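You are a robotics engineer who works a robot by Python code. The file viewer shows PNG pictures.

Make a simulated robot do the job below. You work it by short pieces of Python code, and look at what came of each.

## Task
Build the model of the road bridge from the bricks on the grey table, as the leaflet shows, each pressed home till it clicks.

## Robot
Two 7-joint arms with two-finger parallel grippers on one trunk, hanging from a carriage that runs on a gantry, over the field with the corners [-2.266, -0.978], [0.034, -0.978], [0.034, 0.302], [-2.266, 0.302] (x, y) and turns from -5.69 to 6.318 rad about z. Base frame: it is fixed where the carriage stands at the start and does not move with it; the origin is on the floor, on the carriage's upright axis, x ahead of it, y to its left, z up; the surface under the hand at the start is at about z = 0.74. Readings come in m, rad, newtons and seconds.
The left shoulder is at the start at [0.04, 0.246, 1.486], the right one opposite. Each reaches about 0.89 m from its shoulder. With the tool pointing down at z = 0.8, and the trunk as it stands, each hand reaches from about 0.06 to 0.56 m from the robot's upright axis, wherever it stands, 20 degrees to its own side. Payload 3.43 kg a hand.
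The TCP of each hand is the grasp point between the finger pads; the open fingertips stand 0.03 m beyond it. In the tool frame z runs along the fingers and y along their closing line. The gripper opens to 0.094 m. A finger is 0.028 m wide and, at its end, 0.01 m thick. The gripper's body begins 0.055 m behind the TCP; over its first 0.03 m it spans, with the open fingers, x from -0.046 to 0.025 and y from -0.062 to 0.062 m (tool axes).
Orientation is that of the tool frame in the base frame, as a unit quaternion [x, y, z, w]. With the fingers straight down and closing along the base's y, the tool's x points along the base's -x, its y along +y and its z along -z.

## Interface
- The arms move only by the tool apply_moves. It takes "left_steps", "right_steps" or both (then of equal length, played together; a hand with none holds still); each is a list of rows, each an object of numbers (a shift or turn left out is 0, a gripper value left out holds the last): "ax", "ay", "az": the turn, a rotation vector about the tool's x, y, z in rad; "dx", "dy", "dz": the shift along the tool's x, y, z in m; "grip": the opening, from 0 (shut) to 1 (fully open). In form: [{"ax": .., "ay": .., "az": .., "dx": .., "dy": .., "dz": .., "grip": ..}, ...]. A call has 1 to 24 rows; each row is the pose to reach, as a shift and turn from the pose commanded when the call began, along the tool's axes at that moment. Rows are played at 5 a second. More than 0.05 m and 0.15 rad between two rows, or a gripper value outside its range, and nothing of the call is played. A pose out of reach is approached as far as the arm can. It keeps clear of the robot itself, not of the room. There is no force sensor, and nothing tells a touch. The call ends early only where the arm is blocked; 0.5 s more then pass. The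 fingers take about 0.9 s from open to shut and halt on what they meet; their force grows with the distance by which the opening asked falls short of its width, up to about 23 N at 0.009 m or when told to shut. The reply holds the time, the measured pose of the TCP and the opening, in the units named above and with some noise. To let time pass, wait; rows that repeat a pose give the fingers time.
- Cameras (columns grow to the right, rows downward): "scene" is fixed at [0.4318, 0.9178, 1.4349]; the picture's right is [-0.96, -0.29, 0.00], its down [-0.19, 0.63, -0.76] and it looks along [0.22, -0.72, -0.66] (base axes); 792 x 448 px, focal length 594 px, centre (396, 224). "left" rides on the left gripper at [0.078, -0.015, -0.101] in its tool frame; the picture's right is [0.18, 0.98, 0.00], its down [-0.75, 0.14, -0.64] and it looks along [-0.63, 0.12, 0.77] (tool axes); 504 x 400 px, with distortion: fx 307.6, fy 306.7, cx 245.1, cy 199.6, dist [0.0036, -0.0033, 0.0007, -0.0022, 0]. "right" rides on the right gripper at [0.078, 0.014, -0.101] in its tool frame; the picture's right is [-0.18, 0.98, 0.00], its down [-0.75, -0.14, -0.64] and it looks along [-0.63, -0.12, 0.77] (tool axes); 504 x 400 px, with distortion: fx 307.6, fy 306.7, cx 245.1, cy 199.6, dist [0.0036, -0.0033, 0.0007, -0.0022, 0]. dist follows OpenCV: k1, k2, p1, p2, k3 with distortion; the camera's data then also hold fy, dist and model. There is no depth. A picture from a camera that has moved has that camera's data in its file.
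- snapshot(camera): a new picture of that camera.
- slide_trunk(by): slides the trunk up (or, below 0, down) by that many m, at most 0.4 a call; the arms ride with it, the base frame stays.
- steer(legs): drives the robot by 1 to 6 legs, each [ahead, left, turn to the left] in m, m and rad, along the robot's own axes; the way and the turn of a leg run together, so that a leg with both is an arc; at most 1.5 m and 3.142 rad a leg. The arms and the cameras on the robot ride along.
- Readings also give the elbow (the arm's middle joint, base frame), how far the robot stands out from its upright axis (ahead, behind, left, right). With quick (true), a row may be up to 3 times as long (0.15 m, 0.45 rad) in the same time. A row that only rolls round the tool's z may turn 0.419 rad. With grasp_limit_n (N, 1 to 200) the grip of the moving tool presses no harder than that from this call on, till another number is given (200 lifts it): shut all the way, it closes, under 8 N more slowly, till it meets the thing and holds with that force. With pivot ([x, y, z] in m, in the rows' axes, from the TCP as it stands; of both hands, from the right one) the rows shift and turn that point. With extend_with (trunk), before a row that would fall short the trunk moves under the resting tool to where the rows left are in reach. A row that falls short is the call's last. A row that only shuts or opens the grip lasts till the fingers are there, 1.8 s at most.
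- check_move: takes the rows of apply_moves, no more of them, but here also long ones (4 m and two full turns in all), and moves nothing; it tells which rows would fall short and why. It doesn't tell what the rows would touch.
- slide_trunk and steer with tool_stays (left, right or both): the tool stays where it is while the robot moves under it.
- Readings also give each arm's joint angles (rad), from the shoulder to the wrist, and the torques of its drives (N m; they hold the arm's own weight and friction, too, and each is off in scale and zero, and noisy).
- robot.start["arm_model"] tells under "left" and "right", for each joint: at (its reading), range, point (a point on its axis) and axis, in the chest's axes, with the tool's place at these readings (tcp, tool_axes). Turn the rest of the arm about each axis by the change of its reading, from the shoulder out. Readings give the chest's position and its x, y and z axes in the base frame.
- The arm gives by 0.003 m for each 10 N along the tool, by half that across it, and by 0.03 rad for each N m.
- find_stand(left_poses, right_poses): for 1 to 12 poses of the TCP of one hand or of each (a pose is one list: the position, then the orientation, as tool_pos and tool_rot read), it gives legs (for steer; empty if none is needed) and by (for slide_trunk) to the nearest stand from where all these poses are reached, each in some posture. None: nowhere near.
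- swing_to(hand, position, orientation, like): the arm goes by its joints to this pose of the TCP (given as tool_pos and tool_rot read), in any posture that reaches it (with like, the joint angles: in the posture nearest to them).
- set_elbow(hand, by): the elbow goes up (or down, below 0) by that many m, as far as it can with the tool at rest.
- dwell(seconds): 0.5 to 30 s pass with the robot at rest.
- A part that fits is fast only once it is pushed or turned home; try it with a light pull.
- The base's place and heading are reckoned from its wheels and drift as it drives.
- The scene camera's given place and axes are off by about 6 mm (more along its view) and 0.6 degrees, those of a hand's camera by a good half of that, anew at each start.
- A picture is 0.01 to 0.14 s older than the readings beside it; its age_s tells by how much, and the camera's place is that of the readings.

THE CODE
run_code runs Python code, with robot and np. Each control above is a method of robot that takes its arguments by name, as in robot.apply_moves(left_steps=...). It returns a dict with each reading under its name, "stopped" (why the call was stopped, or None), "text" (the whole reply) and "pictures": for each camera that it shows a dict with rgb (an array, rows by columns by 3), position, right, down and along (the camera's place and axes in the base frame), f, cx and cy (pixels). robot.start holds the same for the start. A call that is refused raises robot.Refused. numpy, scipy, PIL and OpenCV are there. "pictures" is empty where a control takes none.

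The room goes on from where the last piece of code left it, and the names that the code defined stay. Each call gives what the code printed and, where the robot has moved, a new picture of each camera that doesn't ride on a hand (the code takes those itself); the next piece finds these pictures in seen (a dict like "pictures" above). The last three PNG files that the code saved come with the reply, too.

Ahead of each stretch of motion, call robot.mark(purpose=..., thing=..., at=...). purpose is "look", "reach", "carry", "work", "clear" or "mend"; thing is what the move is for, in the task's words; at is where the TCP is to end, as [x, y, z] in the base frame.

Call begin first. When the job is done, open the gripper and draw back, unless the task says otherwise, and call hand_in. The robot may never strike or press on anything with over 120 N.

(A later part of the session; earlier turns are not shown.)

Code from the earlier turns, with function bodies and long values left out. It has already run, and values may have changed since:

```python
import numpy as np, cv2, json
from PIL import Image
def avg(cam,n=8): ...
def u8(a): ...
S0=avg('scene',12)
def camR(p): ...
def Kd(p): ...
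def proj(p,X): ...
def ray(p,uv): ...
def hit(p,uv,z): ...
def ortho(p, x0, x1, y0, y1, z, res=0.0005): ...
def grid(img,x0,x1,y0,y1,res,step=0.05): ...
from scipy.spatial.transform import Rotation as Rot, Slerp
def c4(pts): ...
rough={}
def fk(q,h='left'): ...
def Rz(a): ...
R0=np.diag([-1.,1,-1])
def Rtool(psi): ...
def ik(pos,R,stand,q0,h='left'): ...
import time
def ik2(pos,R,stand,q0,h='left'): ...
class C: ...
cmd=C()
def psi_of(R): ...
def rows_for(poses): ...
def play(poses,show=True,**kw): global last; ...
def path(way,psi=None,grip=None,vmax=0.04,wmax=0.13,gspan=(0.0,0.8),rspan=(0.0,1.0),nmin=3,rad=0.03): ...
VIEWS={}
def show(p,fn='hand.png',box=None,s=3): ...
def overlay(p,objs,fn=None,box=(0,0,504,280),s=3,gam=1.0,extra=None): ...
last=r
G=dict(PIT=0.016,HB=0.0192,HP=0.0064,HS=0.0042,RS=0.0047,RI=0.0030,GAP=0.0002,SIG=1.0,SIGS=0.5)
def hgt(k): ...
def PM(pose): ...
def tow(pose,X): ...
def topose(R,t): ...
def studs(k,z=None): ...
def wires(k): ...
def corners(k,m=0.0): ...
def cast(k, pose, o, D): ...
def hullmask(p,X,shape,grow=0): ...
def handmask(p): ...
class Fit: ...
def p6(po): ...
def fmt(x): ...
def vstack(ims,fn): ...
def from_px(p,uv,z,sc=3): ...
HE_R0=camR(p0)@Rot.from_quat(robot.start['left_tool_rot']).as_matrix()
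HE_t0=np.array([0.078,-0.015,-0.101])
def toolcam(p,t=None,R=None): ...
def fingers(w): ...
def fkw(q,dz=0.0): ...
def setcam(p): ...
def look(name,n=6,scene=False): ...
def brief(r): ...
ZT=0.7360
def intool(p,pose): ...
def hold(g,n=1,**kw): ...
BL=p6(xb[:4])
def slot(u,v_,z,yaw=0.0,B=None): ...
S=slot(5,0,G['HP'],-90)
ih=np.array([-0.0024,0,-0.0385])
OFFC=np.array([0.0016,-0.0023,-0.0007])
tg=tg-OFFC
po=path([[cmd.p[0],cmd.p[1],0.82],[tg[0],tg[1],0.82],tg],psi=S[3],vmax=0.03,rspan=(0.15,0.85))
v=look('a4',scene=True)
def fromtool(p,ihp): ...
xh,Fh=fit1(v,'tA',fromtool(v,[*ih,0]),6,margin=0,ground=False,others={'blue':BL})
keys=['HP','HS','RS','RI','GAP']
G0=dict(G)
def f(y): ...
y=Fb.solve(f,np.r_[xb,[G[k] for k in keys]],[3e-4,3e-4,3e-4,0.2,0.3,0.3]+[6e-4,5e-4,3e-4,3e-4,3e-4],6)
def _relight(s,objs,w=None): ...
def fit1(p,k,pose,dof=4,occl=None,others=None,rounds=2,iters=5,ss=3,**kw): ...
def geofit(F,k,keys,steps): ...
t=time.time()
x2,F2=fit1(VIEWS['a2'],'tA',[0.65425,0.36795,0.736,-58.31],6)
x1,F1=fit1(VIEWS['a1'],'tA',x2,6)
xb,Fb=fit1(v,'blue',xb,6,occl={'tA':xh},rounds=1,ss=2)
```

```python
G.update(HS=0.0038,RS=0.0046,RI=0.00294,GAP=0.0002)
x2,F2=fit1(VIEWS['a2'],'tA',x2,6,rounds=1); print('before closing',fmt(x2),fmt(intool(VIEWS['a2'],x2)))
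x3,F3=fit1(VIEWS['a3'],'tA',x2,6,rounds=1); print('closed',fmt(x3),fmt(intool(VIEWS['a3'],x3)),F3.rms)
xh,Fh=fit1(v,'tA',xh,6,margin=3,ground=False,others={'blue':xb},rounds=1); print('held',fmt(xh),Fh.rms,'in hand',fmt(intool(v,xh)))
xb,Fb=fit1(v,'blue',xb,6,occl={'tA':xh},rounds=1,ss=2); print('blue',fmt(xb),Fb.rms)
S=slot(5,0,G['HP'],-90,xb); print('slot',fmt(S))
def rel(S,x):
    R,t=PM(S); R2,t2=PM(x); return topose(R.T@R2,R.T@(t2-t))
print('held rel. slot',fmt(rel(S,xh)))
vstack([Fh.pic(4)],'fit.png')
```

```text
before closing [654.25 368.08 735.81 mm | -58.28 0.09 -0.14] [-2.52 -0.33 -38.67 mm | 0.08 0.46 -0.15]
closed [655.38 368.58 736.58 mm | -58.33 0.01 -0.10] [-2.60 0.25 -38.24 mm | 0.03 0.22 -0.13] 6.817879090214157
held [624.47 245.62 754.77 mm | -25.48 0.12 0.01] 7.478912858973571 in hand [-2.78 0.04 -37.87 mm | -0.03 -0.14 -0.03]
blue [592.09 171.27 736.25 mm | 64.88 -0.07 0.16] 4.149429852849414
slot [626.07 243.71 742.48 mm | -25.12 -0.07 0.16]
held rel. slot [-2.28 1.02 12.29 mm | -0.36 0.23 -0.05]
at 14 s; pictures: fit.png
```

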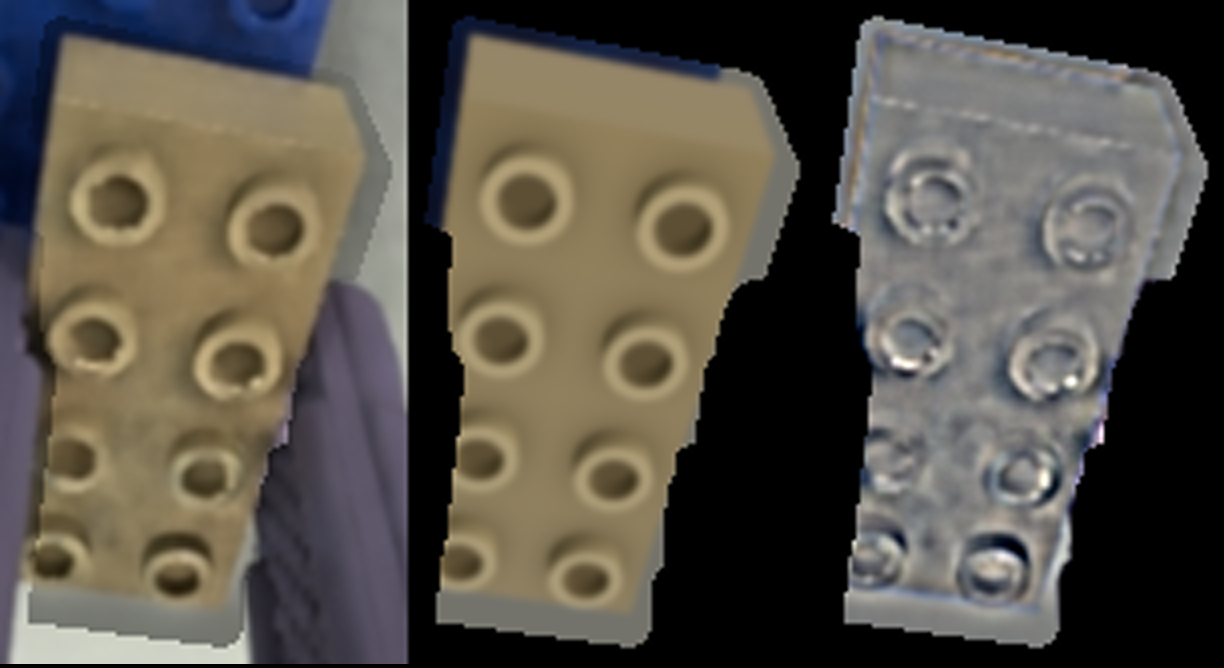

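```python
def shift(dp,dpsi=0.0,n=3,pivot=None,grip=None,**kw):
    dp=np.array(dp,float); po=[]
    if pivot is not None: dp=dp+(Rz(dpsi)-np.eye(3))@(cmd.p-pivot)
    for t in np.arange(1,n+1)/n:
        s=t*t*(3-2*t) if n>2 else t
        po.append((cmd.p+dp*s,Rz(dpsi*s)@cmd.R,cmd.g if grip is None else grip))
    return play(po,**kw)
IH=intool(v,xh); BL=xb.copy()
def held_now():
    P,R=fkw(last['left_joint angles']); return fromtool({'P':P,'R':R},IH)
d=S[:3]+[0,0,0.0052]-xh[:3]
shift(d,S[3]-xh[3]); print('by joints',fmt(rel(S,held_now())))
v=look('a5')
```

```text
t 15.2 w 0.0304 trunk [-0.459, 0.322] q [-0.075, -0.024, 0.892, 1.745, 0.342, -1.688, -0.506] tq [3.84, 8.95, -0.15, 7.93, -0.03, -0.02, 0.14]
   fk [628.4 243.5 784.5] psi -24.81 fk-cmd [ 1.7 -1.3 -1. ] [ 0.25  0.04 -0.1 ]
   meas-cmd mm [ 3.1 -2.3 -0.6] deg [ 0.14  0.09 -0.25]
by joints [-0.71 0.89 4.20 mm | 0.28 0.20 0.00]
at 15 s; pictures: scene
```

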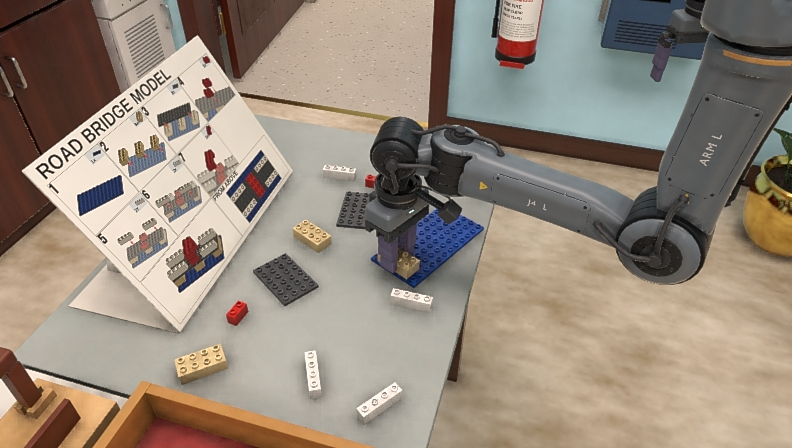

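```python
xb,Fb=fit1(v,'blue',xb,6,occl={'tA':held_now()},rounds=1,ss=2); print('blue',fmt(xb),Fb.rms)
xh,Fh=fit1(v,'tA',held_now(),6,margin=3,ground=False,others={'blue':xb},rounds=1); print('held',fmt(xh),Fh.rms,'in hand',fmt(intool(v,xh)))
S=slot(5,0,G['HP'],-90,xb); print('held rel. slot',fmt(rel(S,xh)))
```

```text
blue [592.63 172.11 737.01 mm | 65.24 0.08 0.23] 5.950734076932263
held [625.89 244.81 746.58 mm | -24.82 0.11 0.04] 7.252585051088412 in hand [-2.70 0.06 -37.96 mm | -0.01 -0.13 -0.07]
held rel. slot [-0.29 -0.05 3.20 mm | -0.06 0.10 -0.17]
at 15 s; pictures: none, as the robot has not moved
```

```python
for i in range(2):
    xb,Fb=fit1(v,'blue',xb,6,occl={'tA':xh},rounds=1,ss=2); print('blue',fmt(xb),Fb.rms)
S=slot(5,0,G['HP'],-90,xb); print('held rel. slot',fmt(rel(S,xh)))
vstack([Fb.pic(gam=0.7)],'fit.png'); show(v,box=(0,0,504,280))
for n in ['a4','a5']:
    p=VIEWS[n]; Rt=p['raw_R'].T@HE_R0; tp=p['raw_position']-Rt@HE_t0
    print(n,'cam-derived - fk',((tp-p['P'])*1000).round(1),np.degrees(Rot.from_matrix(Rt@p['R'].T).as_rotvec()).round(2))
```

```text
blue [592.62 172.24 736.34 mm | 65.26 -0.06 0.16] 4.970404020019812
blue [592.62 172.24 736.08 mm | 65.25 -0.02 0.19] 4.317891829226163
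held rel. slot [-0.19 -0.18 4.24 mm | -0.07 0.18 -0.08]
a4 cam-derived - fk [ 1.5 -1.5 -0.3] [-0.01 -0.    0.09]
a5 cam-derived - fk [ 0.5 -0.6  1.4] [-0.06  0.01 -0.13]
at 15 s; pictures: fit.png, hand.png
```

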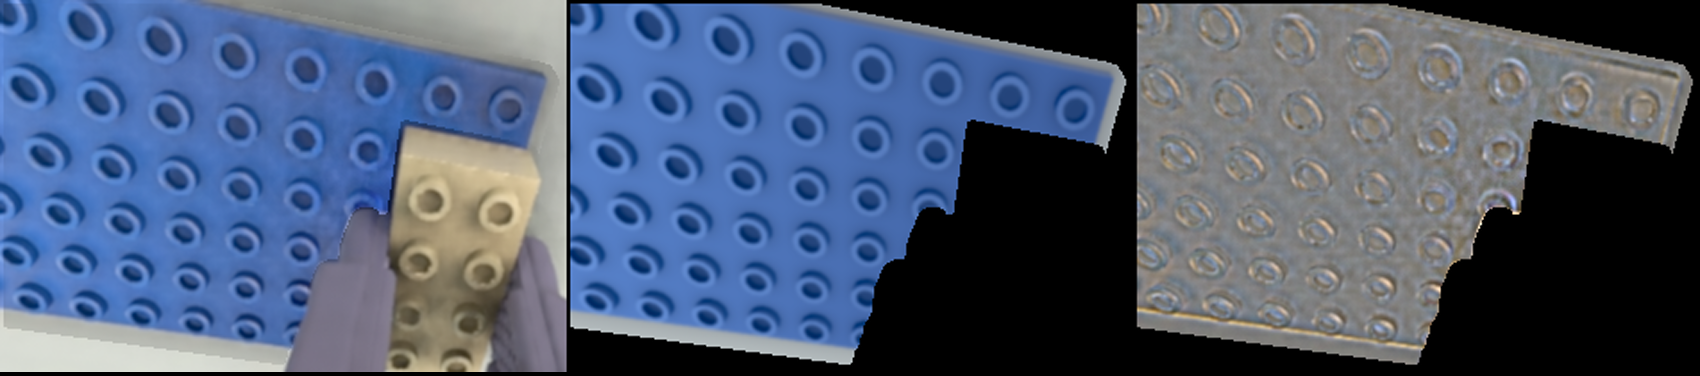

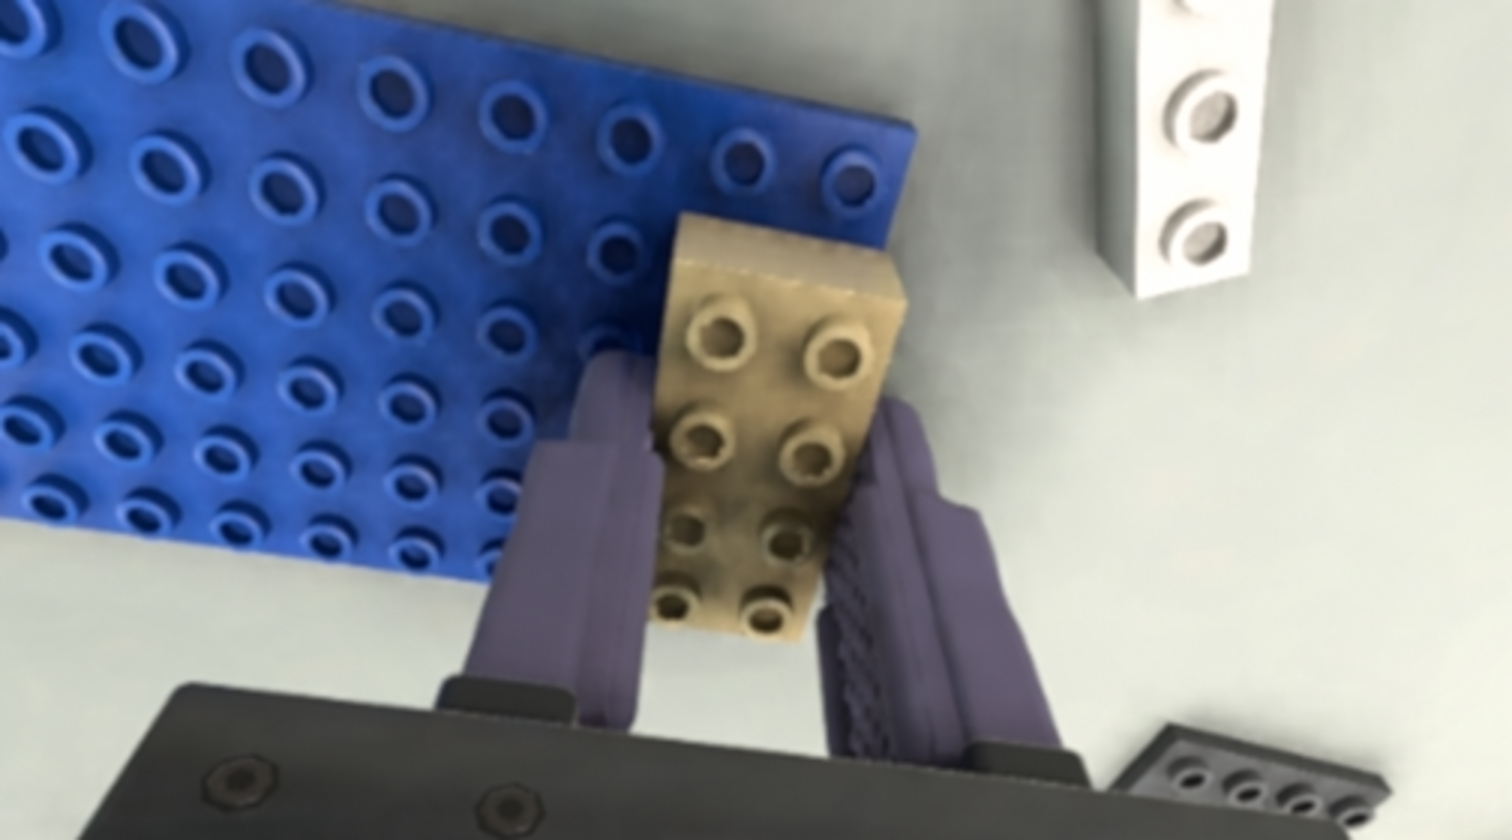

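```python
def jac(q):
    J=[]
    for i in range(7):
        d=np.zeros(7); d[i]=1e-4; P1,R1=fkw(np.array(q)+d); P0,R0_=fkw(np.array(q)-d)
        J.append(np.r_[P1-P0,Rot.from_matrix(R1@R0_.T).as_rotvec()]/2e-4)
    return np.array(J).T
def force(r,ref):
    dt=np.array(r['left_joint torques'])-np.array(ref['left_joint torques']); J=jac(r['left_joint angles'])
    return np.linalg.lstsq(J[:3].T,dt,rcond=None)[0].round(1)
ref=last; BL=xb.copy(); IH=intool(v,xh)
robot.mark(purpose='work',thing='first tan pier brick',at=[0.6284,0.2435,0.780])
r=shift(Rz(S[3])@[0.0002,0.0002,-0.012],0,n=5); print(force(r,ref))
v=look('a6',scene=True); show(v,box=(0,0,504,280))
```

```text
t 16.3 w 0.0304 trunk [-0.459, 0.322] q [-0.068, -0.023, 0.894, 1.73, 0.34, -1.682, -0.508] tq [1.97, 5.68, -1.1, 2.99, -0.06, 1.36, 0.22]
   fk [629.  242.  780.9] psi -24.89 fk-cmd [ 2.1 -2.9  7.4] [ 0.18  0.31 -0.19]
   meas-cmd mm [ 2.  -3.8  8.7] deg [ 0.27  0.17 -0.12]
[  5.2  -1.8 -17.4]
at 16 s; pictures: scene, hand.png
```

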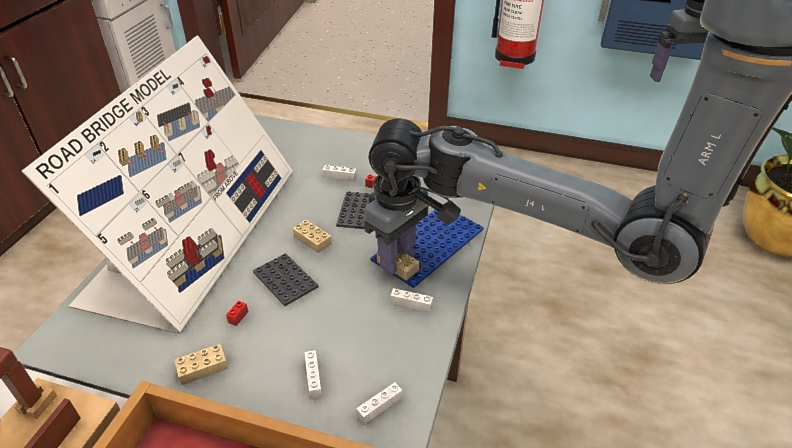

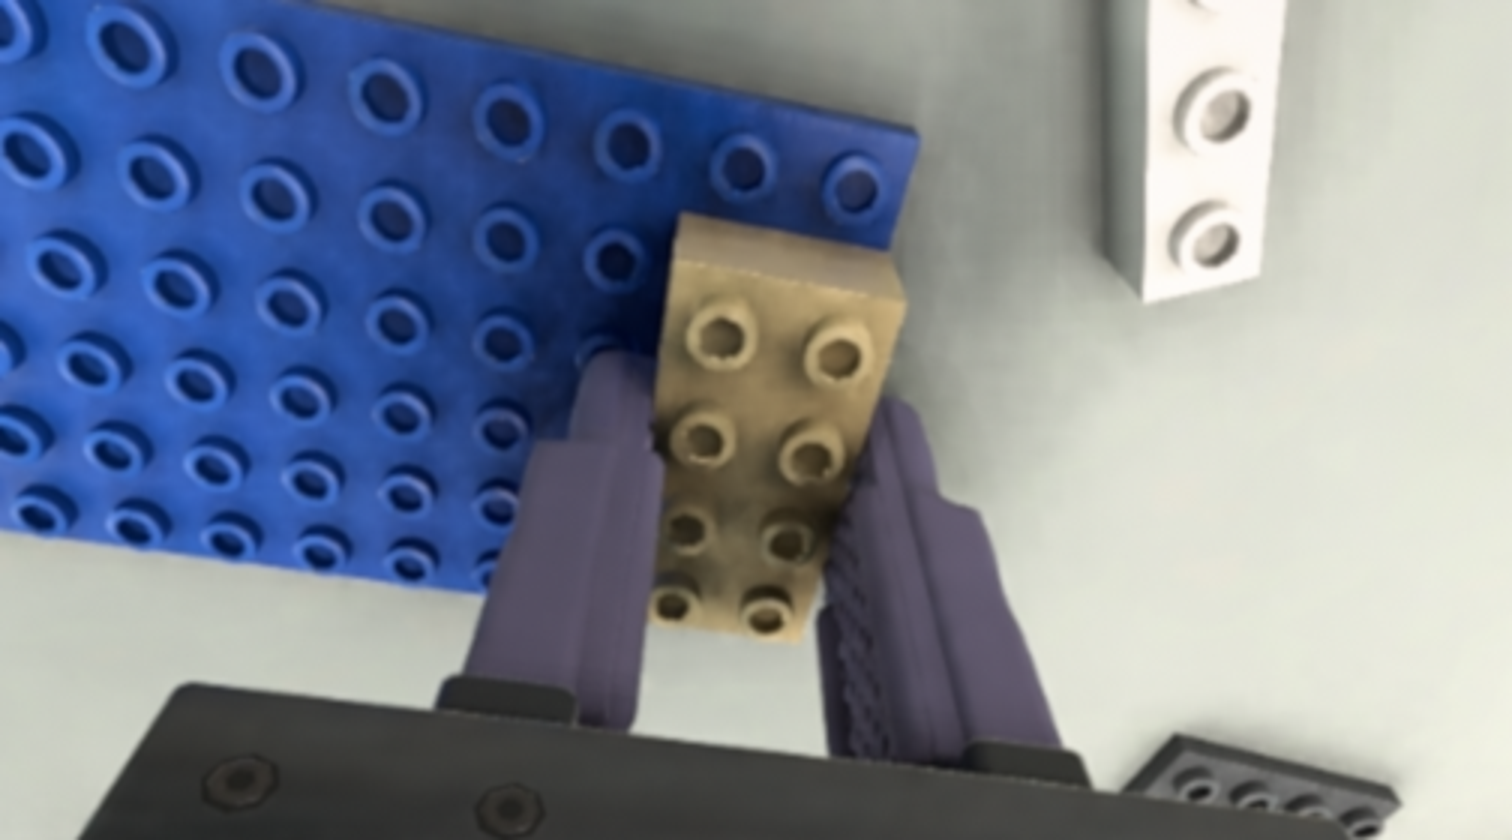

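```python
from scipy import ndimage as ndi
def step_fit(F,objs,ks,dof,w,prior=None):
    """one Gauss-Newton step for the rigid group ks; returns new objs and the largest picture shift"""
    p=F.p; c,r,Bw,Minv=F.colours(objs,w); best,res=F.casts(objs); T=np.full(len(best),np.inf,np.float32)
    for k,(idx,Tk,B) in zip(objs,res):
        if k in ks: T[idx]=np.minimum(T[idx],Tk)
    Tp=np.full(F.h*F.w,np.inf); Tp[F.pix]=T.reshape(-1,F.ss**2).min(1); Tp=Tp.reshape(F.h,F.w); bad=~np.isfinite(Tp)
    ii=ndi.distance_transform_edt(bad,return_distances=False,return_indices=True); Tp=Tp[ii[0],ii[1]]
    if not hasattr(F,'pr'):
        vv,uu=np.mgrid[F.y0:F.y1,F.x0:F.x1]; F.pr=ray(p,np.stack([uu,vv],-1).reshape(-1,2)).reshape(F.h,F.w,3)
    X=p['position']+F.pr*Tp[...,None]; cen=X[F.m&~bad].mean(0); Rc=camR(p); Xc=(X-p['position'])@Rc.T; d=0.55*np.median(Tp[F.m])/p['f']
    Gs=[]
    for ax in Rc[:2]:
        mv=lambda s:{k:(np.r_[po[:3]+s*d*ax,po[3:]] if k in ks else po) for k,po in objs.items()}
        Gs.append((F.image(mv(1),c)-F.image(mv(-1),c))/(2*d))
    J=[]; fl=[]; act={3:[0,1,5],4:[0,1,2,5],6:[0,1,2,3,4,5],2:[0,1]}[dof]
    for i in act:
        e=np.eye(3)[i%3]; V=(np.broadcast_to(e,X.shape) if i<3 else np.cross(e,X-cen))@Rc.T
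        a=V[...,0]-Xc[...,0]/Xc[...,2]*V[...,2]; b=V[...,1]-Xc[...,1]/Xc[...,2]*V[...,2]; fl.append(np.stack([a[F.m],b[F.m]])/Tp[F.m]*p['f'])
        j=F.high((Gs[0]*a[...,None]+Gs[1]*b[...,None]).astype(np.float32))*w[:,None]; J.append((j-Bw@(Minv@(Bw.T@j))).ravel())
    J=np.array(J).T; rw=(r*w[:,None]).ravel(); var=np.mean(rw**2)*25; H=J.T@J/var; g=J.T@rw/var
    R,t=PM(objs[ks[0]])
    if prior is not None:
        mu,sg=prior; Rm,tm=PM(mu); err=np.r_[tm-t,Rot.from_matrix(Rm@R.T).as_rotvec()]; A=np.eye(6); dd=t-cen
        A[:3,3:]=-np.array([[0,-dd[2],dd[1]],[dd[2],0,-dd[0]],[-dd[1],dd[0],0]]); A=A[:,act]; Wp=np.diag(1/np.array(sg,float)**2); H=H+A.T@Wp@A; g=g+A.T@Wp@err
    dx=np.linalg.solve(H,g); mx=np.abs(np.tensordot(dx,np.array(fl),1)).max(); dx*=min(1.25,3/mx)
    y=np.zeros(6); y[act]=dx; dR=Rot.from_rotvec(y[3:]).as_matrix(); new=dict(objs)
    for k in ks:
        R,t=PM(objs[k]); new[k]=topose(dR@R,cen+dR@(t-cen)+y[:3])
    F.sd=np.zeros(6); F.sd[act]=np.sqrt(np.diag(np.linalg.inv(H))); F.sd[3:]=np.degrees(F.sd[[5,3,4]]); F.r=r; F.rms=np.sqrt(np.mean(r**2))
    return new,mx
def fitg(p,objs,ks,dof=6,occl=None,coarse=2.0,ss=2,prior=None,roi=None,**kw):
    objs={k:p6(po) for k,po in objs.items()}; ks=[ks] if isinstance(ks,str) else list(ks)
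    for stage in ([0,1,2] if coarse else [1,2]):
        F=Fit(p,objs,roi_keys=roi or ks,occl=occl,ss=2 if stage<2 else ss,hp=3.0 if stage else 6.0,**kw); w=np.ones(F.n)
        if stage==0:
            F.I=cv2.GaussianBlur(F.I*F.mf[...,None],(0,0),coarse)/(cv2.GaussianBlur(F.mf,(0,0),coarse)[...,None]+1e-6); F.Ih=F.high(F.I); b0=F.blur
            F.blur=lambda A,F=F,b0=b0:ndi.gaussian_filter(b0(A)*F.mf[...,None],(coarse,coarse,0))/(cv2.GaussianBlur(F.mf,(0,0),coarse)[...,None]+1e-6)
        if stage==2: F.relight(objs)
        for it in range([6,8,6][stage]):
            if stage==2:
                e=np.linalg.norm(F.colours(objs,w)[1],axis=1); w=1/np.sqrt(1+(e/(3*np.median(e)+1))**2)
            objs,mx=step_fit(F,objs,ks,min(dof,4) if stage==0 else dof,w,prior)
            if mx<[0.25,0.08,0.03][stage]: break
    F.mx=mx; return objs,F
t=time.time()
o,Fb=fitg(v,{'blue':BL},'blue',occl={'tA':held_now()}); xb=o['blue']; print('blue',fmt(xb),fmt(Fb.sd),Fb.rms,Fb.mx,time.time()-t)
o,Fh=fitg(v,{'tA':fromtool(v,IH),'blue':xb},'tA',margin=3,ground=False,coarse=0,ss=3); xh=o['tA']; print('held',fmt(xh),fmt(Fh.sd),Fh.rms,Fh.mx,'in hand',fmt(intool(v,xh)),time.time()-t)
S=slot(5,0,G['HP'],-90,xb); print('held rel. slot',fmt(rel(S,xh)))
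```

```text
blue [592.95 170.74 735.98 mm | 65.17 -0.15 0.22] [0.01 0.01 0.02 mm | 0.01 0.01 0.02] 4.152284021030493 0.016145867572895423 5.091495990753174
held [626.34 243.36 743.06 mm | -24.85 0.19 0.36] [0.04 0.02 0.08 mm | 0.04 0.13 0.08] 7.201054317781733 0.011295624558615065 in hand [-2.76 0.11 -37.88 mm | 0.04 -0.01 0.05] 6.767172813415527
held rel. slot [-0.20 -0.10 1.00 mm | -0.02 0.25 0.27]
at 16 s; pictures: none, as the robot has not moved
```

```python
r=shift([0,0,-0.007],0,n=4); print(force(r,ref))
v=look('a7',scene=True)
```

```text
t 17.2 w 0.0304 trunk [-0.459, 0.322] q [-0.065, -0.026, 0.899, 1.728, 0.339, -1.676, -0.513] tq [0.16, 2.47, -0.4, -2.8, -0.11, 2.4, 0.12]
   fk [629.4 242.1 779.9] psi -24.94 fk-cmd [ 2.5 -2.8 13.4] [ 0.03  0.15 -0.23]
   meas-cmd mm [ 3.1 -3.7 15. ] deg [ 0.05  0.22 -0.25]
[ 11.6  -2.3 -36.5]
at 17 s; pictures: scene
```

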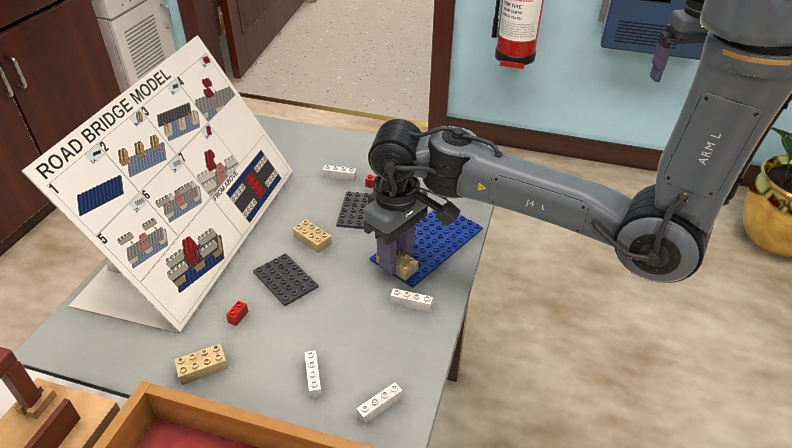

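```python
o,Fb=fitg(v,{'blue':xb},'blue',occl={'tA':fromtool(v,IH)}); xb=o['blue']; print('blue',fmt(xb),Fb.rms,Fb.mx)
o,Fh=fitg(v,{'tA':fromtool(v,IH),'blue':xb},'tA',margin=3,ground=False,ss=3); xh=o['tA']; print('held',fmt(xh),Fh.rms,Fh.mx,'in hand',fmt(intool(v,xh)))
S=slot(5,0,G['HP'],-90,xb); print('held rel. slot',fmt(rel(S,xh)),'slot in hand',fmt(intool(v,S)))
ims=[cv2.resize(u8(VIEWS[n]['scene']['rgb'][235:295,370:440]),None,fx=8,fy=8,interpolation=cv2.INTER_CUBIC) for n in ['a4','a6','a7']]
Image.fromarray(np.hstack(ims)).save('z.png')
```

```text
blue [593.40 170.73 735.39 mm | 65.15 -0.15 0.28] 4.211108351435537 0.029494114853030447
held [626.85 243.31 742.24 mm | -24.84 -0.19 0.18] 7.385841883631621 0.02658268327048366 in hand [-2.75 0.06 -37.71 mm | 0.10 -0.21 -0.07]
held rel. slot [-0.17 -0.12 0.81 mm | 0.01 0.01 -0.10] slot in hand [-2.58 0.18 -38.52 mm | 0.08 -0.21 0.04]
at 17 s; pictures: z.png
```

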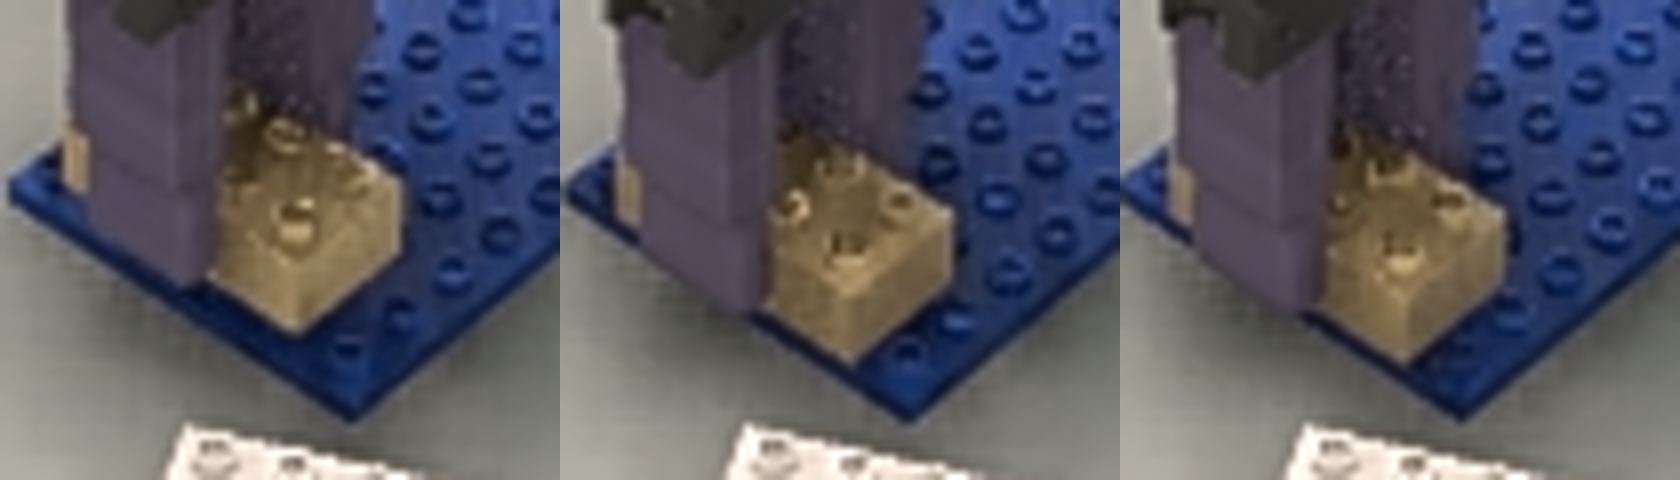

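```python
r=shift([0,0,0.0175],0,n=4); print(force(r,ref))
v=look('a8',scene=True)
```

```text
t 18.4 w 0.0304 trunk [-0.459, 0.322] q [-0.075, -0.023, 0.894, 1.742, 0.339, -1.686, -0.504] tq [5.05, 9.62, 0.09, 8.11, -0.11, -0.12, 0.06]
   fk [628.9 244.5 783.8] psi -24.75 fk-cmd [ 1.9 -0.4 -0.2] [ 0.36  0.04 -0.04]
   meas-cmd mm [ 3.5 -0.8  1.5] deg [ 0.36  0.04 -0.12]
[ 1.7 -0.9  0.2]
at 18 s; pictures: scene
```

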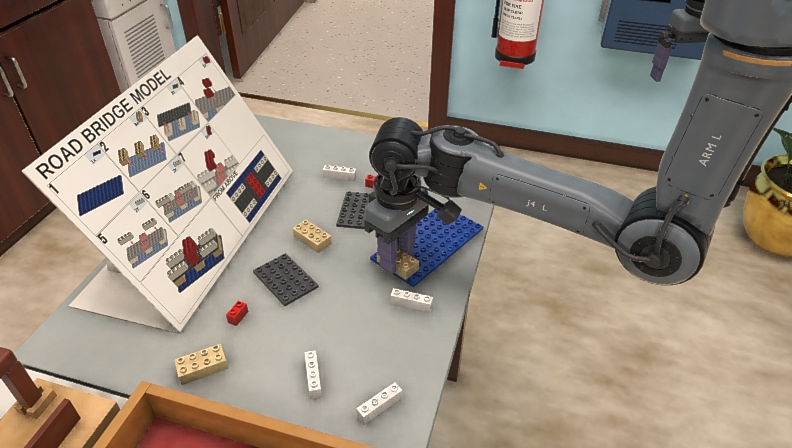

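```python
o,Fb=fitg(v,{'blue':xb},'blue',occl={'tA':fromtool(v,IH)}); xb=o['blue']; print('blue',fmt(xb),Fb.rms,Fb.mx)
o,Fh=fitg(v,{'tA':fromtool(v,IH),'blue':xb},'tA',margin=3,ground=False,ss=3); xh=o['tA']; print('held',fmt(xh),Fh.rms,Fh.mx,'in hand',fmt(intool(v,xh)))
S=slot(5,0,G['HP'],-90,xb); print('held rel. slot',fmt(rel(S,xh)),'slot in hand',fmt(intool(v,S)))
```

```text
blue [593.19 173.27 738.80 mm | 65.35 0.19 0.15] 4.286526354899075 0.018719953011821385
held [626.34 245.92 746.17 mm | -24.61 0.17 0.09] 7.373769633062157 0.004150157898862719 in hand [-2.78 0.06 -37.65 mm | 0.14 -0.19 -0.03]
held rel. slot [-0.19 -0.13 0.82 mm | 0.04 0.01 -0.07] slot in hand [-2.59 0.19 -38.47 mm | 0.10 -0.20 0.03]
at 18 s; pictures: none, as the robot has not moved
```

```python
ZT=0.736
SC={}
for k,(xy,a) in rough.items():
    try:
        o,F=fitg(S0,{k:[xy[0],xy[1],0.74,a]},k,dof=3,coarse=1.0,margin=3,ss=3); SC[k]=o[k]; print(k,fmt(o[k]),round(float(F.rms),1))
    except Exception as e: print(k,e)
H0={}
for k in ['blue','tA','tB','D1','D2','R1','W1','W2','tC']:
    x0=SC[k]+[-0.001,-0.0115,-0.004,0,0,0]
    o,F=fitg(VIEWS['a0'],{k:x0},k,dof=3,coarse=2.0,margin=4); H0[k]=o[k]; print(k,fmt(o[k]),round(float(F.rms),1),'diff',fmt(o[k]-SC[k]))
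overlay(VIEWS['a0'],H0,'o.png');
```

```text
blue [591.50 185.64 740.00 mm | 64.49 0.00 0.00] 9.7
D1 [792.43 332.89 740.00 mm | -33.10 0.00 0.00] 7.8
D2 [737.61 135.63 740.00 mm | -80.48 0.00 0.00] 8.6
tA [592.60 381.28 740.00 mm | -61.79 0.00 0.00] 11.2
tB [787.87 231.50 740.00 mm | -25.37 0.00 0.00] 8.6
tC [831.87 520.70 740.00 mm | 41.99 0.00 0.00] 10.3
R1 [828.30 423.77 740.00 mm | 83.34 0.00 0.00] 8.1
R2 [733.68 54.29 740.00 mm | -0.98 0.00 0.00] 7.3
W1 [584.32 324.57 740.00 mm | -0.17 0.00 0.00] 12.6
W2 [677.48 491.93 740.00 mm | -61.55 0.00 0.00] 9.8
W3 [576.52 508.58 740.00 mm | 55.21 0.00 0.00] 10.2
W4 [807.63 45.97 740.00 mm | 5.22 0.00 0.00] 7.5
arch [551.84 -1.30 740.00 mm | -71.93 0.00 0.00] 11.1
blue [590.64 173.00 736.00 mm | 65.04 0.00 0.00] 4.5 diff [-0.86 -12.64 -4.00 mm | 0.55 0.00 0.00]
tA [591.05 370.03 736.00 mm | -61.65 0.00 0.00] 5.0 diff [-1.55 -11.25 -4.00 mm | 0.14 0.00 0.00]
tB [786.40 222.62 736.00 mm | -24.87 0.00 0.00] 4.8 diff [-1.47 -8.88 -4.00 mm | 0.50 0.00 0.00]
D1 [789.79 324.11 736.00 mm | -32.64 0.00 0.00] 4.2 diff [-2.64 -8.78 -4.00 mm | 0.46 0.00 0.00]
D2 [736.25 125.86 736.00 mm | -79.91 0.00 0.00] 4.5 diff [-1.35 -9.77 -4.00 mm | 0.57 0.00 0.00]
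R1 [825.24 415.85 736.00 mm | 83.20 0.00 0.00] 5.0 diff [-3.06 -7.92 -4.00 mm | -0.13 0.00 0.00]
W1 [583.01 312.97 736.00 mm | 0.68 0.00 0.00] 4.5 diff [-1.31 -11.60 -4.00 mm | 0.85 0.00 0.00]
W2 [675.08 482.42 736.00 mm | -61.19 0.00 0.00] 3.0 diff [-2.40 -9.51 -4.00 mm | 0.36 0.00 0.00]
tC [828.68 513.04 736.00 mm | 42.66 0.00 0.00] 4.8 diff [-3.18 -7.66 -4.00 mm | 0.68 0.00 0.00]
at 18 s; pictures: o.png
```

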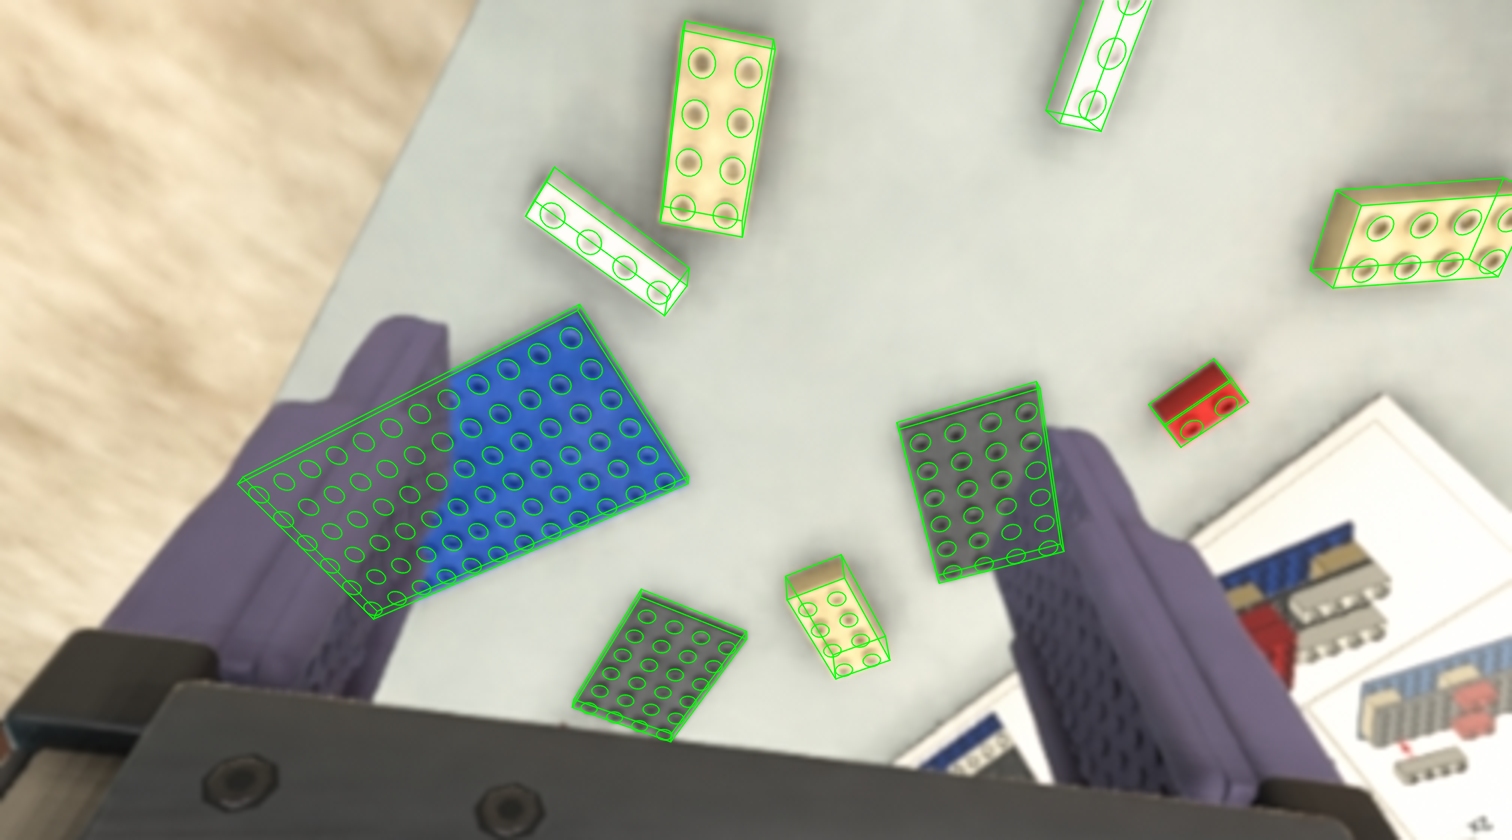

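```python
A_=np.array([[*SC[k][:2],1] for k in H0]); AFF=np.linalg.lstsq(A_,np.array([H0[k][:2] for k in H0]),rcond=None)[0]
def s2w(x): return np.r_[np.r_[x[:2],1]@AFF+[0.001,-0.001],ZT,x[3]+0.45,0,0]
W={k:s2w(SC[k]) for k in SC}
OFFC=np.array([0.002,-0.0018,-0.0005]); OFFPSI=-0.15
def release_and_go(lower,w_open,target,psi,w_next,zs,thing,nxt,vmax=0.04,via=None):
    robot.mark(purpose='clear',thing=thing,at=[float(c) for c in cmd.p+OFFC-[0,0,lower]])
    p=cmd.p-[0,0,lower]; po=([(p,cmd.R,0.0)] if lower else [])+[(p,cmd.R,w_open/0.094)]
    play(po,show=False); print('opened',last['left_width'])
    robot.mark(purpose='reach',thing=nxt,at=[float(c) for c in target])
    tg=np.array(target)-OFFC; way=[[p[0],p[1],zs]]+(via or [])+([[tg[0],tg[1],zs]] if zs>tg[2]+0.012 else [])+[tg]
    po=path(way,psi=psi-OFFPSI,grip=w_next/0.094,vmax=vmax,rspan=(0.2,0.95),gspan=(0.3,0.8))
    ck=robot.check_move(left_steps=rows_for(po))['text']; print(len(po),ck)
    if 'every row' in ck: play(po)
BL=xb.copy(); BL[2]=ZT; BL[4:]=0
MODEL={'blue':(0,0,0,0),'tA':(5,0,G['HP'],-90)}
def model(B,ks=None): return {k:slot(*MODEL[k],B=B) for k in (ks or MODEL)}
release_and_go(0.003,0.050,[*W['tB'][:2],ZT+0.072],W['tB'][3],0.054,0.825,'first tan pier brick','second tan pier brick')
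v=look('b0',scene=True); overlay(v,{k:W[k] for k in['tB','D1','D2']},'o.png');
```

```text
opened 0.0498
7 every row is in reach
t 21.6 w 0.0537 trunk [-0.459, 0.322] q [0.272, 0.365, 0.866, 1.155, 0.539, -1.611, -0.735] tq [9.03, 15.29, -0.47, 8.43, 0.03, 0.08, 0.09]
   fk [786.8 220.1 806.4] psi -24.87 fk-cmd [ 1.8 -3.1 -2.1] [-0.15 -0.02 -0.1 ]
   meas-cmd mm [ 2.8 -2.5 -1.1] deg [-0.16 -0.2  -0.19]
at 22 s; pictures: scene, o.png
```

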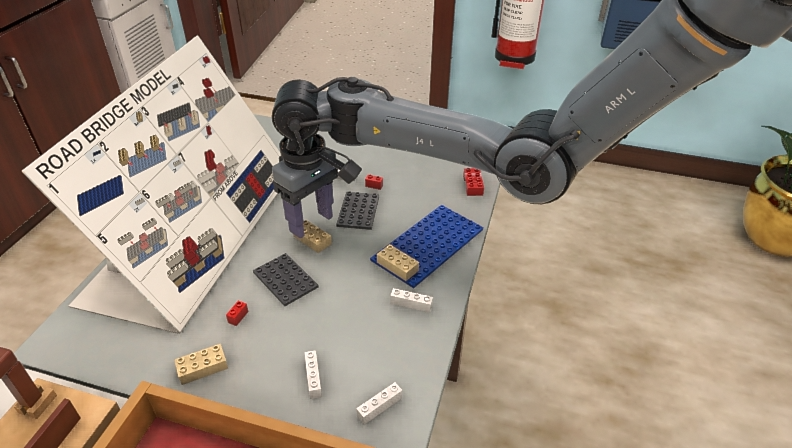

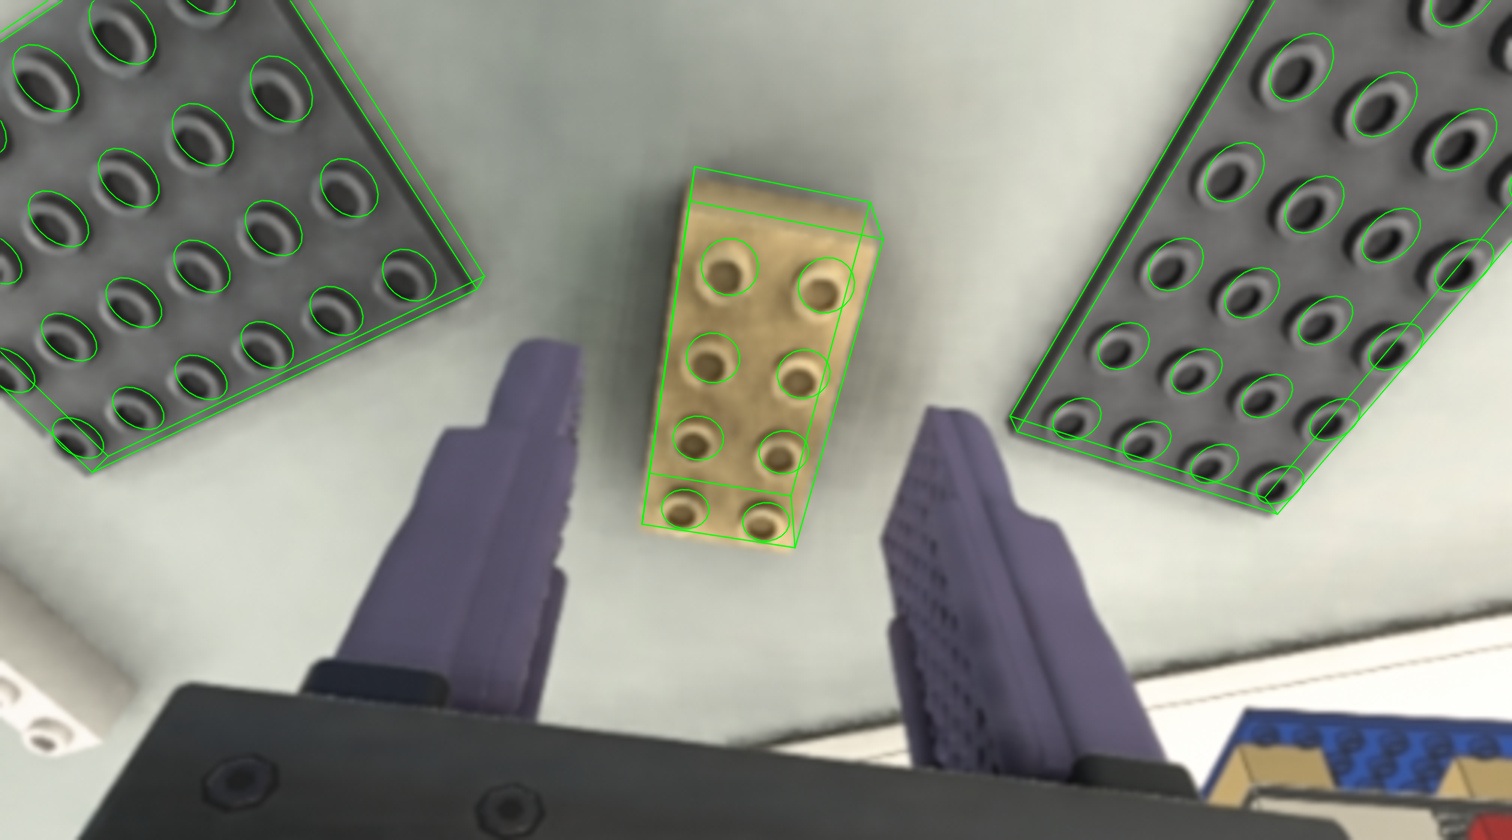

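```python
def see(k,dof=6,x0=None,**kw):
    o,F=fitg(v,{k:W[k] if x0 is None else x0},k,dof=dof,ss=3,**kw); x=o[k]; print(k,fmt(x),'sd',fmt(F.sd),'rms %.1f mx %.2f'%(F.rms,F.mx),'in hand',fmt(intool(v,x))); return x,F
x,F=see('tB'); vstack([F.pic(3)],'fit.png')
```

```text
tB [787.38 220.42 737.48 mm | -24.90 0.22 0.60] sd [0.07 0.02 0.15 mm | 0.03 0.13 0.12] rms 5.9 mx 0.02 in hand [0.33 0.68 -68.92 mm | -0.03 0.07 0.72]
at 22 s; pictures: fit.png
```

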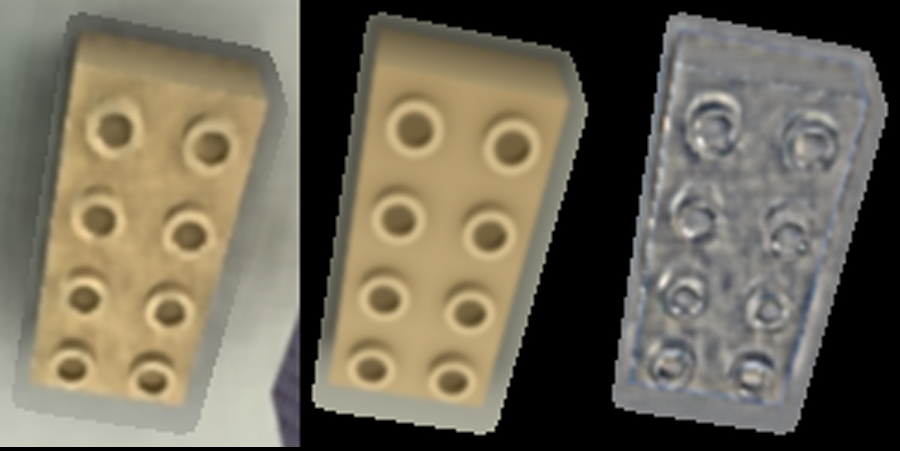

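```python
def pick(k,x,zin,name,thing,xin=0.0,dyaw=0.0,rel_yaw=0.0):
    global v
    ihp=intool(v,x); Rh=cmd.R@R0
    dpsi=(ihp[3]-rel_yaw+90)%180-90+dyaw
    d=Rh@(ihp[:3]-Rz(dpsi)@[xin,0,0]-[0,0,zin])
    robot.mark(purpose='reach',thing=thing,at=[float(c) for c in cmd.p+OFFC+d])
    n=4; po=[]
    for t in np.arange(1,n+1)/n:
        s=t*t*(3-2*t); sl=min(1,s*1.8); po.append((cmd.p+d*[sl,sl,s],Rz(dpsi*sl)@cmd.R,cmd.g))
    play(po,show=False); v=look(name,2)
def grip_and_carry(S,ih,psi,zs,hover,thing,vmax=0.04,via=None,rspan=(0.15,0.85)):
    hold(0.0,show=False); print('gripped',last['left_width'])
    tg=S[:3]-Rz(psi)@np.array(ih)
    robot.mark(purpose='carry',thing=thing,at=[float(c) for c in tg])
    tg=tg+[0,0,hover]-OFFC
    po=path([[cmd.p[0],cmd.p[1],zs]]+(via or [])+[[tg[0],tg[1],zs],tg],psi=psi-OFFPSI,vmax=vmax,rspan=rspan,rad=0.025)
    ck=robot.check_move(left_steps=rows_for(po))['text']; print(len(po),ck)
    if 'every row' in ck: play(po)
pick('tB',x,-0.0385,'b1','second tan pier brick')
S=slot(0,0,G['HP'],-90,BL)
grip_and_carry(S,[0,0,-0.0385],S[3],0.815,0.009,'second tan pier brick')
v=look('b2',scene=True); overlay(v,{**model(BL),'tB#':fromtool(v,[0,0,-0.0385,0])},'o.png');
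```

```text
gripped 0.0306
9 every row is in reach
t 27.8 w 0.0306 trunk [-0.459, 0.322] q [-0.009, -0.126, 0.951, 1.803, -0.483, -1.714, 0.25] tq [6.42, 6.21, -1.42, 8.51, 0.07, -0.03, 0.11]
   fk [592.7 173.7 791.2] psi -24.76 fk-cmd [ 1.5 -1.4  0.8] [ 0.07  0.14 -0.26]
   meas-cmd mm [ 1.6 -2.  -0.1] deg [ 0.16  0.2  -0.21]
at 28 s; pictures: scene, o.png
```

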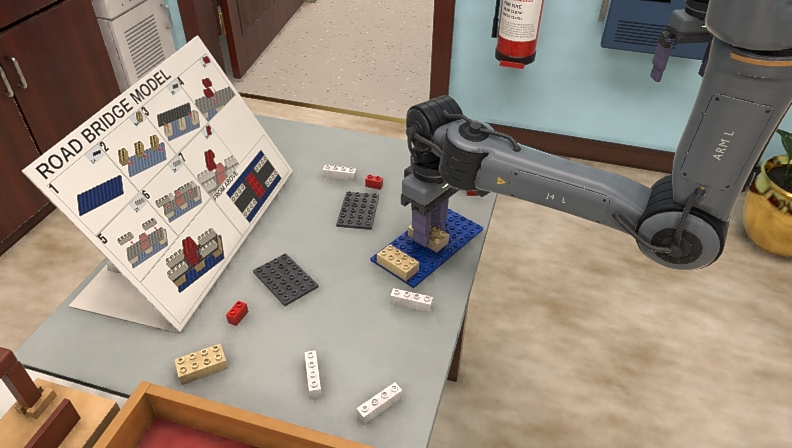

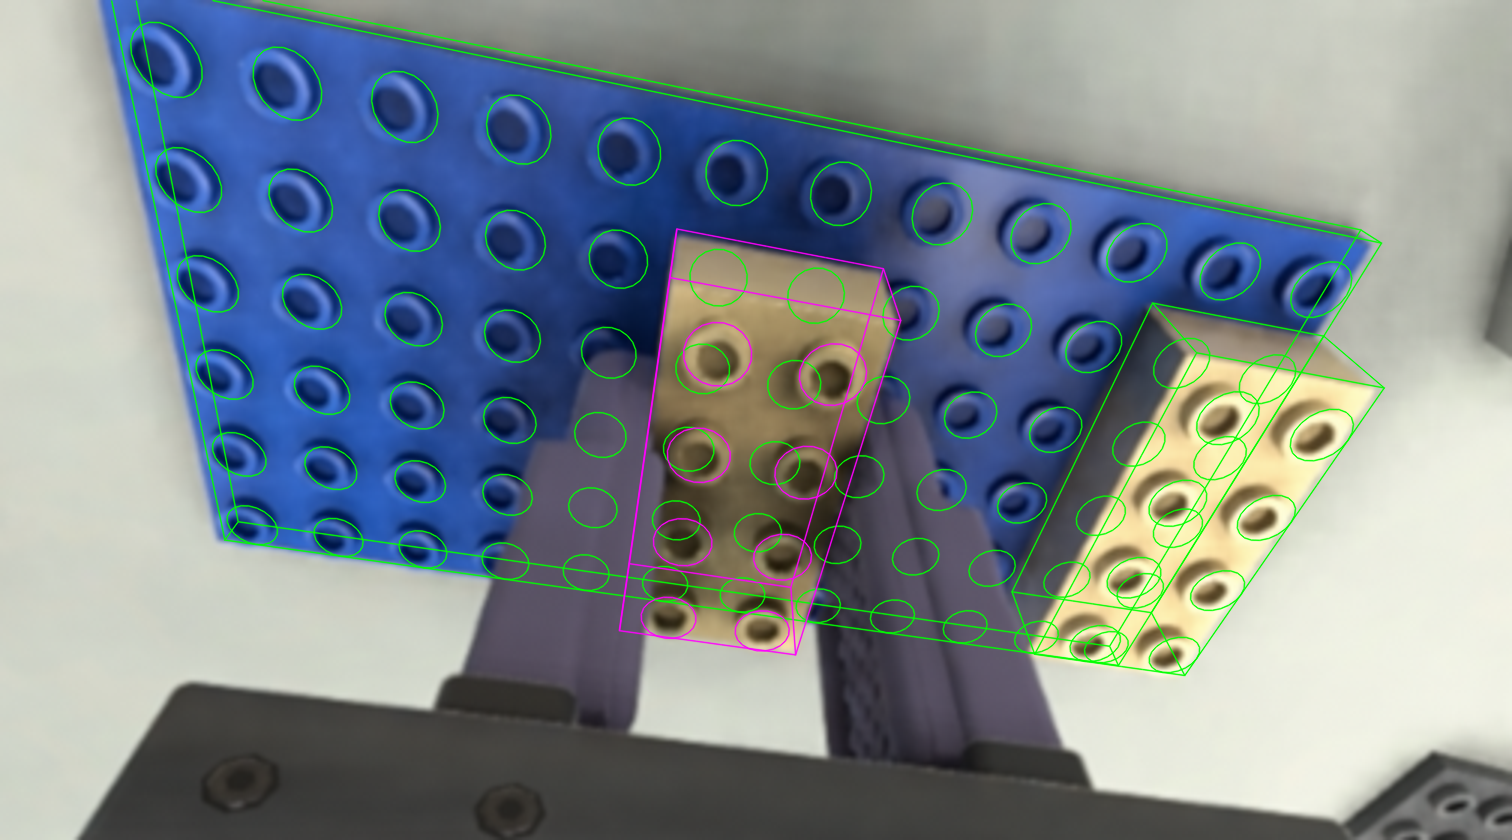

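```python
def meas(k,sl,ih0,ks=None,dof=6,prior=None,pic=True,roi=None,hdof=6,coarse=2.0):
    """fit the model and the held part in the view v; gives the held part relative to its place"""
    global BL,IH,S,xh
    xh=fromtool(v,ih0); M=model(BL,ks)
    o,Fb=fitg(v,M,list(M),dof=dof,occl={k:xh},roi=roi,coarse=coarse); k0=list(M)[0]
    R,t=PM(o[k0]); m=MODEL[k0]; Rb=R@Rz(m[3]).T; BL=topose(Rb,t-Rb@[m[0]*0.016,m[1]*0.016,m[2]])
    print('plate',fmt(BL),'rms %.1f mx %.2f'%(Fb.rms,Fb.mx))
    pr=None if prior is None else (xh,prior)
    o2,Fh=fitg(v,{k:xh,**model(BL,ks)},k,dof=hdof,margin=3,ground=False,ss=3,coarse=1.5,prior=pr); xh=o2[k]; IH=intool(v,xh)
    S=slot(*sl,B=BL); print('held in hand',fmt(IH),'sd',fmt(Fh.sd),'rms %.1f mx %.2f'%(Fh.rms,Fh.mx)); print('slot in hand',fmt(intool(v,S))); print('held rel. slot',fmt(rel(S,xh)))
    if pic: vstack([Fb.pic(gam=0.7),Fh.pic(3,gam=0.8)],'fit.png')
    return Fb,Fh
v2=v; v=VIEWS['b1']; x1,_=see('tB',x0=x); ih1=intool(v,x1); v=v2
meas('tB',(0,0,G['HP'],-90),[ih1[0],0,ih1[2],0]);
```

```text
tB [787.89 219.73 737.33 mm | -24.90 0.01 0.26] sd [0.06 0.02 0.10 mm | 0.03 0.10 0.09] rms 6.1 mx 0.02 in hand [0.82 -0.01 -39.76 mm | -0.04 0.04 0.45]
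plate [592.87 171.83 736.35 mm | 65.37 0.05 0.21] rms 4.9 mx 0.03
held in hand [1.15 0.12 -39.77 mm | 0.09 -0.27 0.32] sd [0.04 0.01 0.07 mm | 0.03 0.10 0.07] rms 6.9 mx 0.01
slot in hand [1.09 -1.58 -48.47 mm | 0.13 -0.04 0.06]
held rel. slot [0.05 1.69 8.70 mm | -0.04 -0.22 0.27]
at 28 s; pictures: fit.png
```

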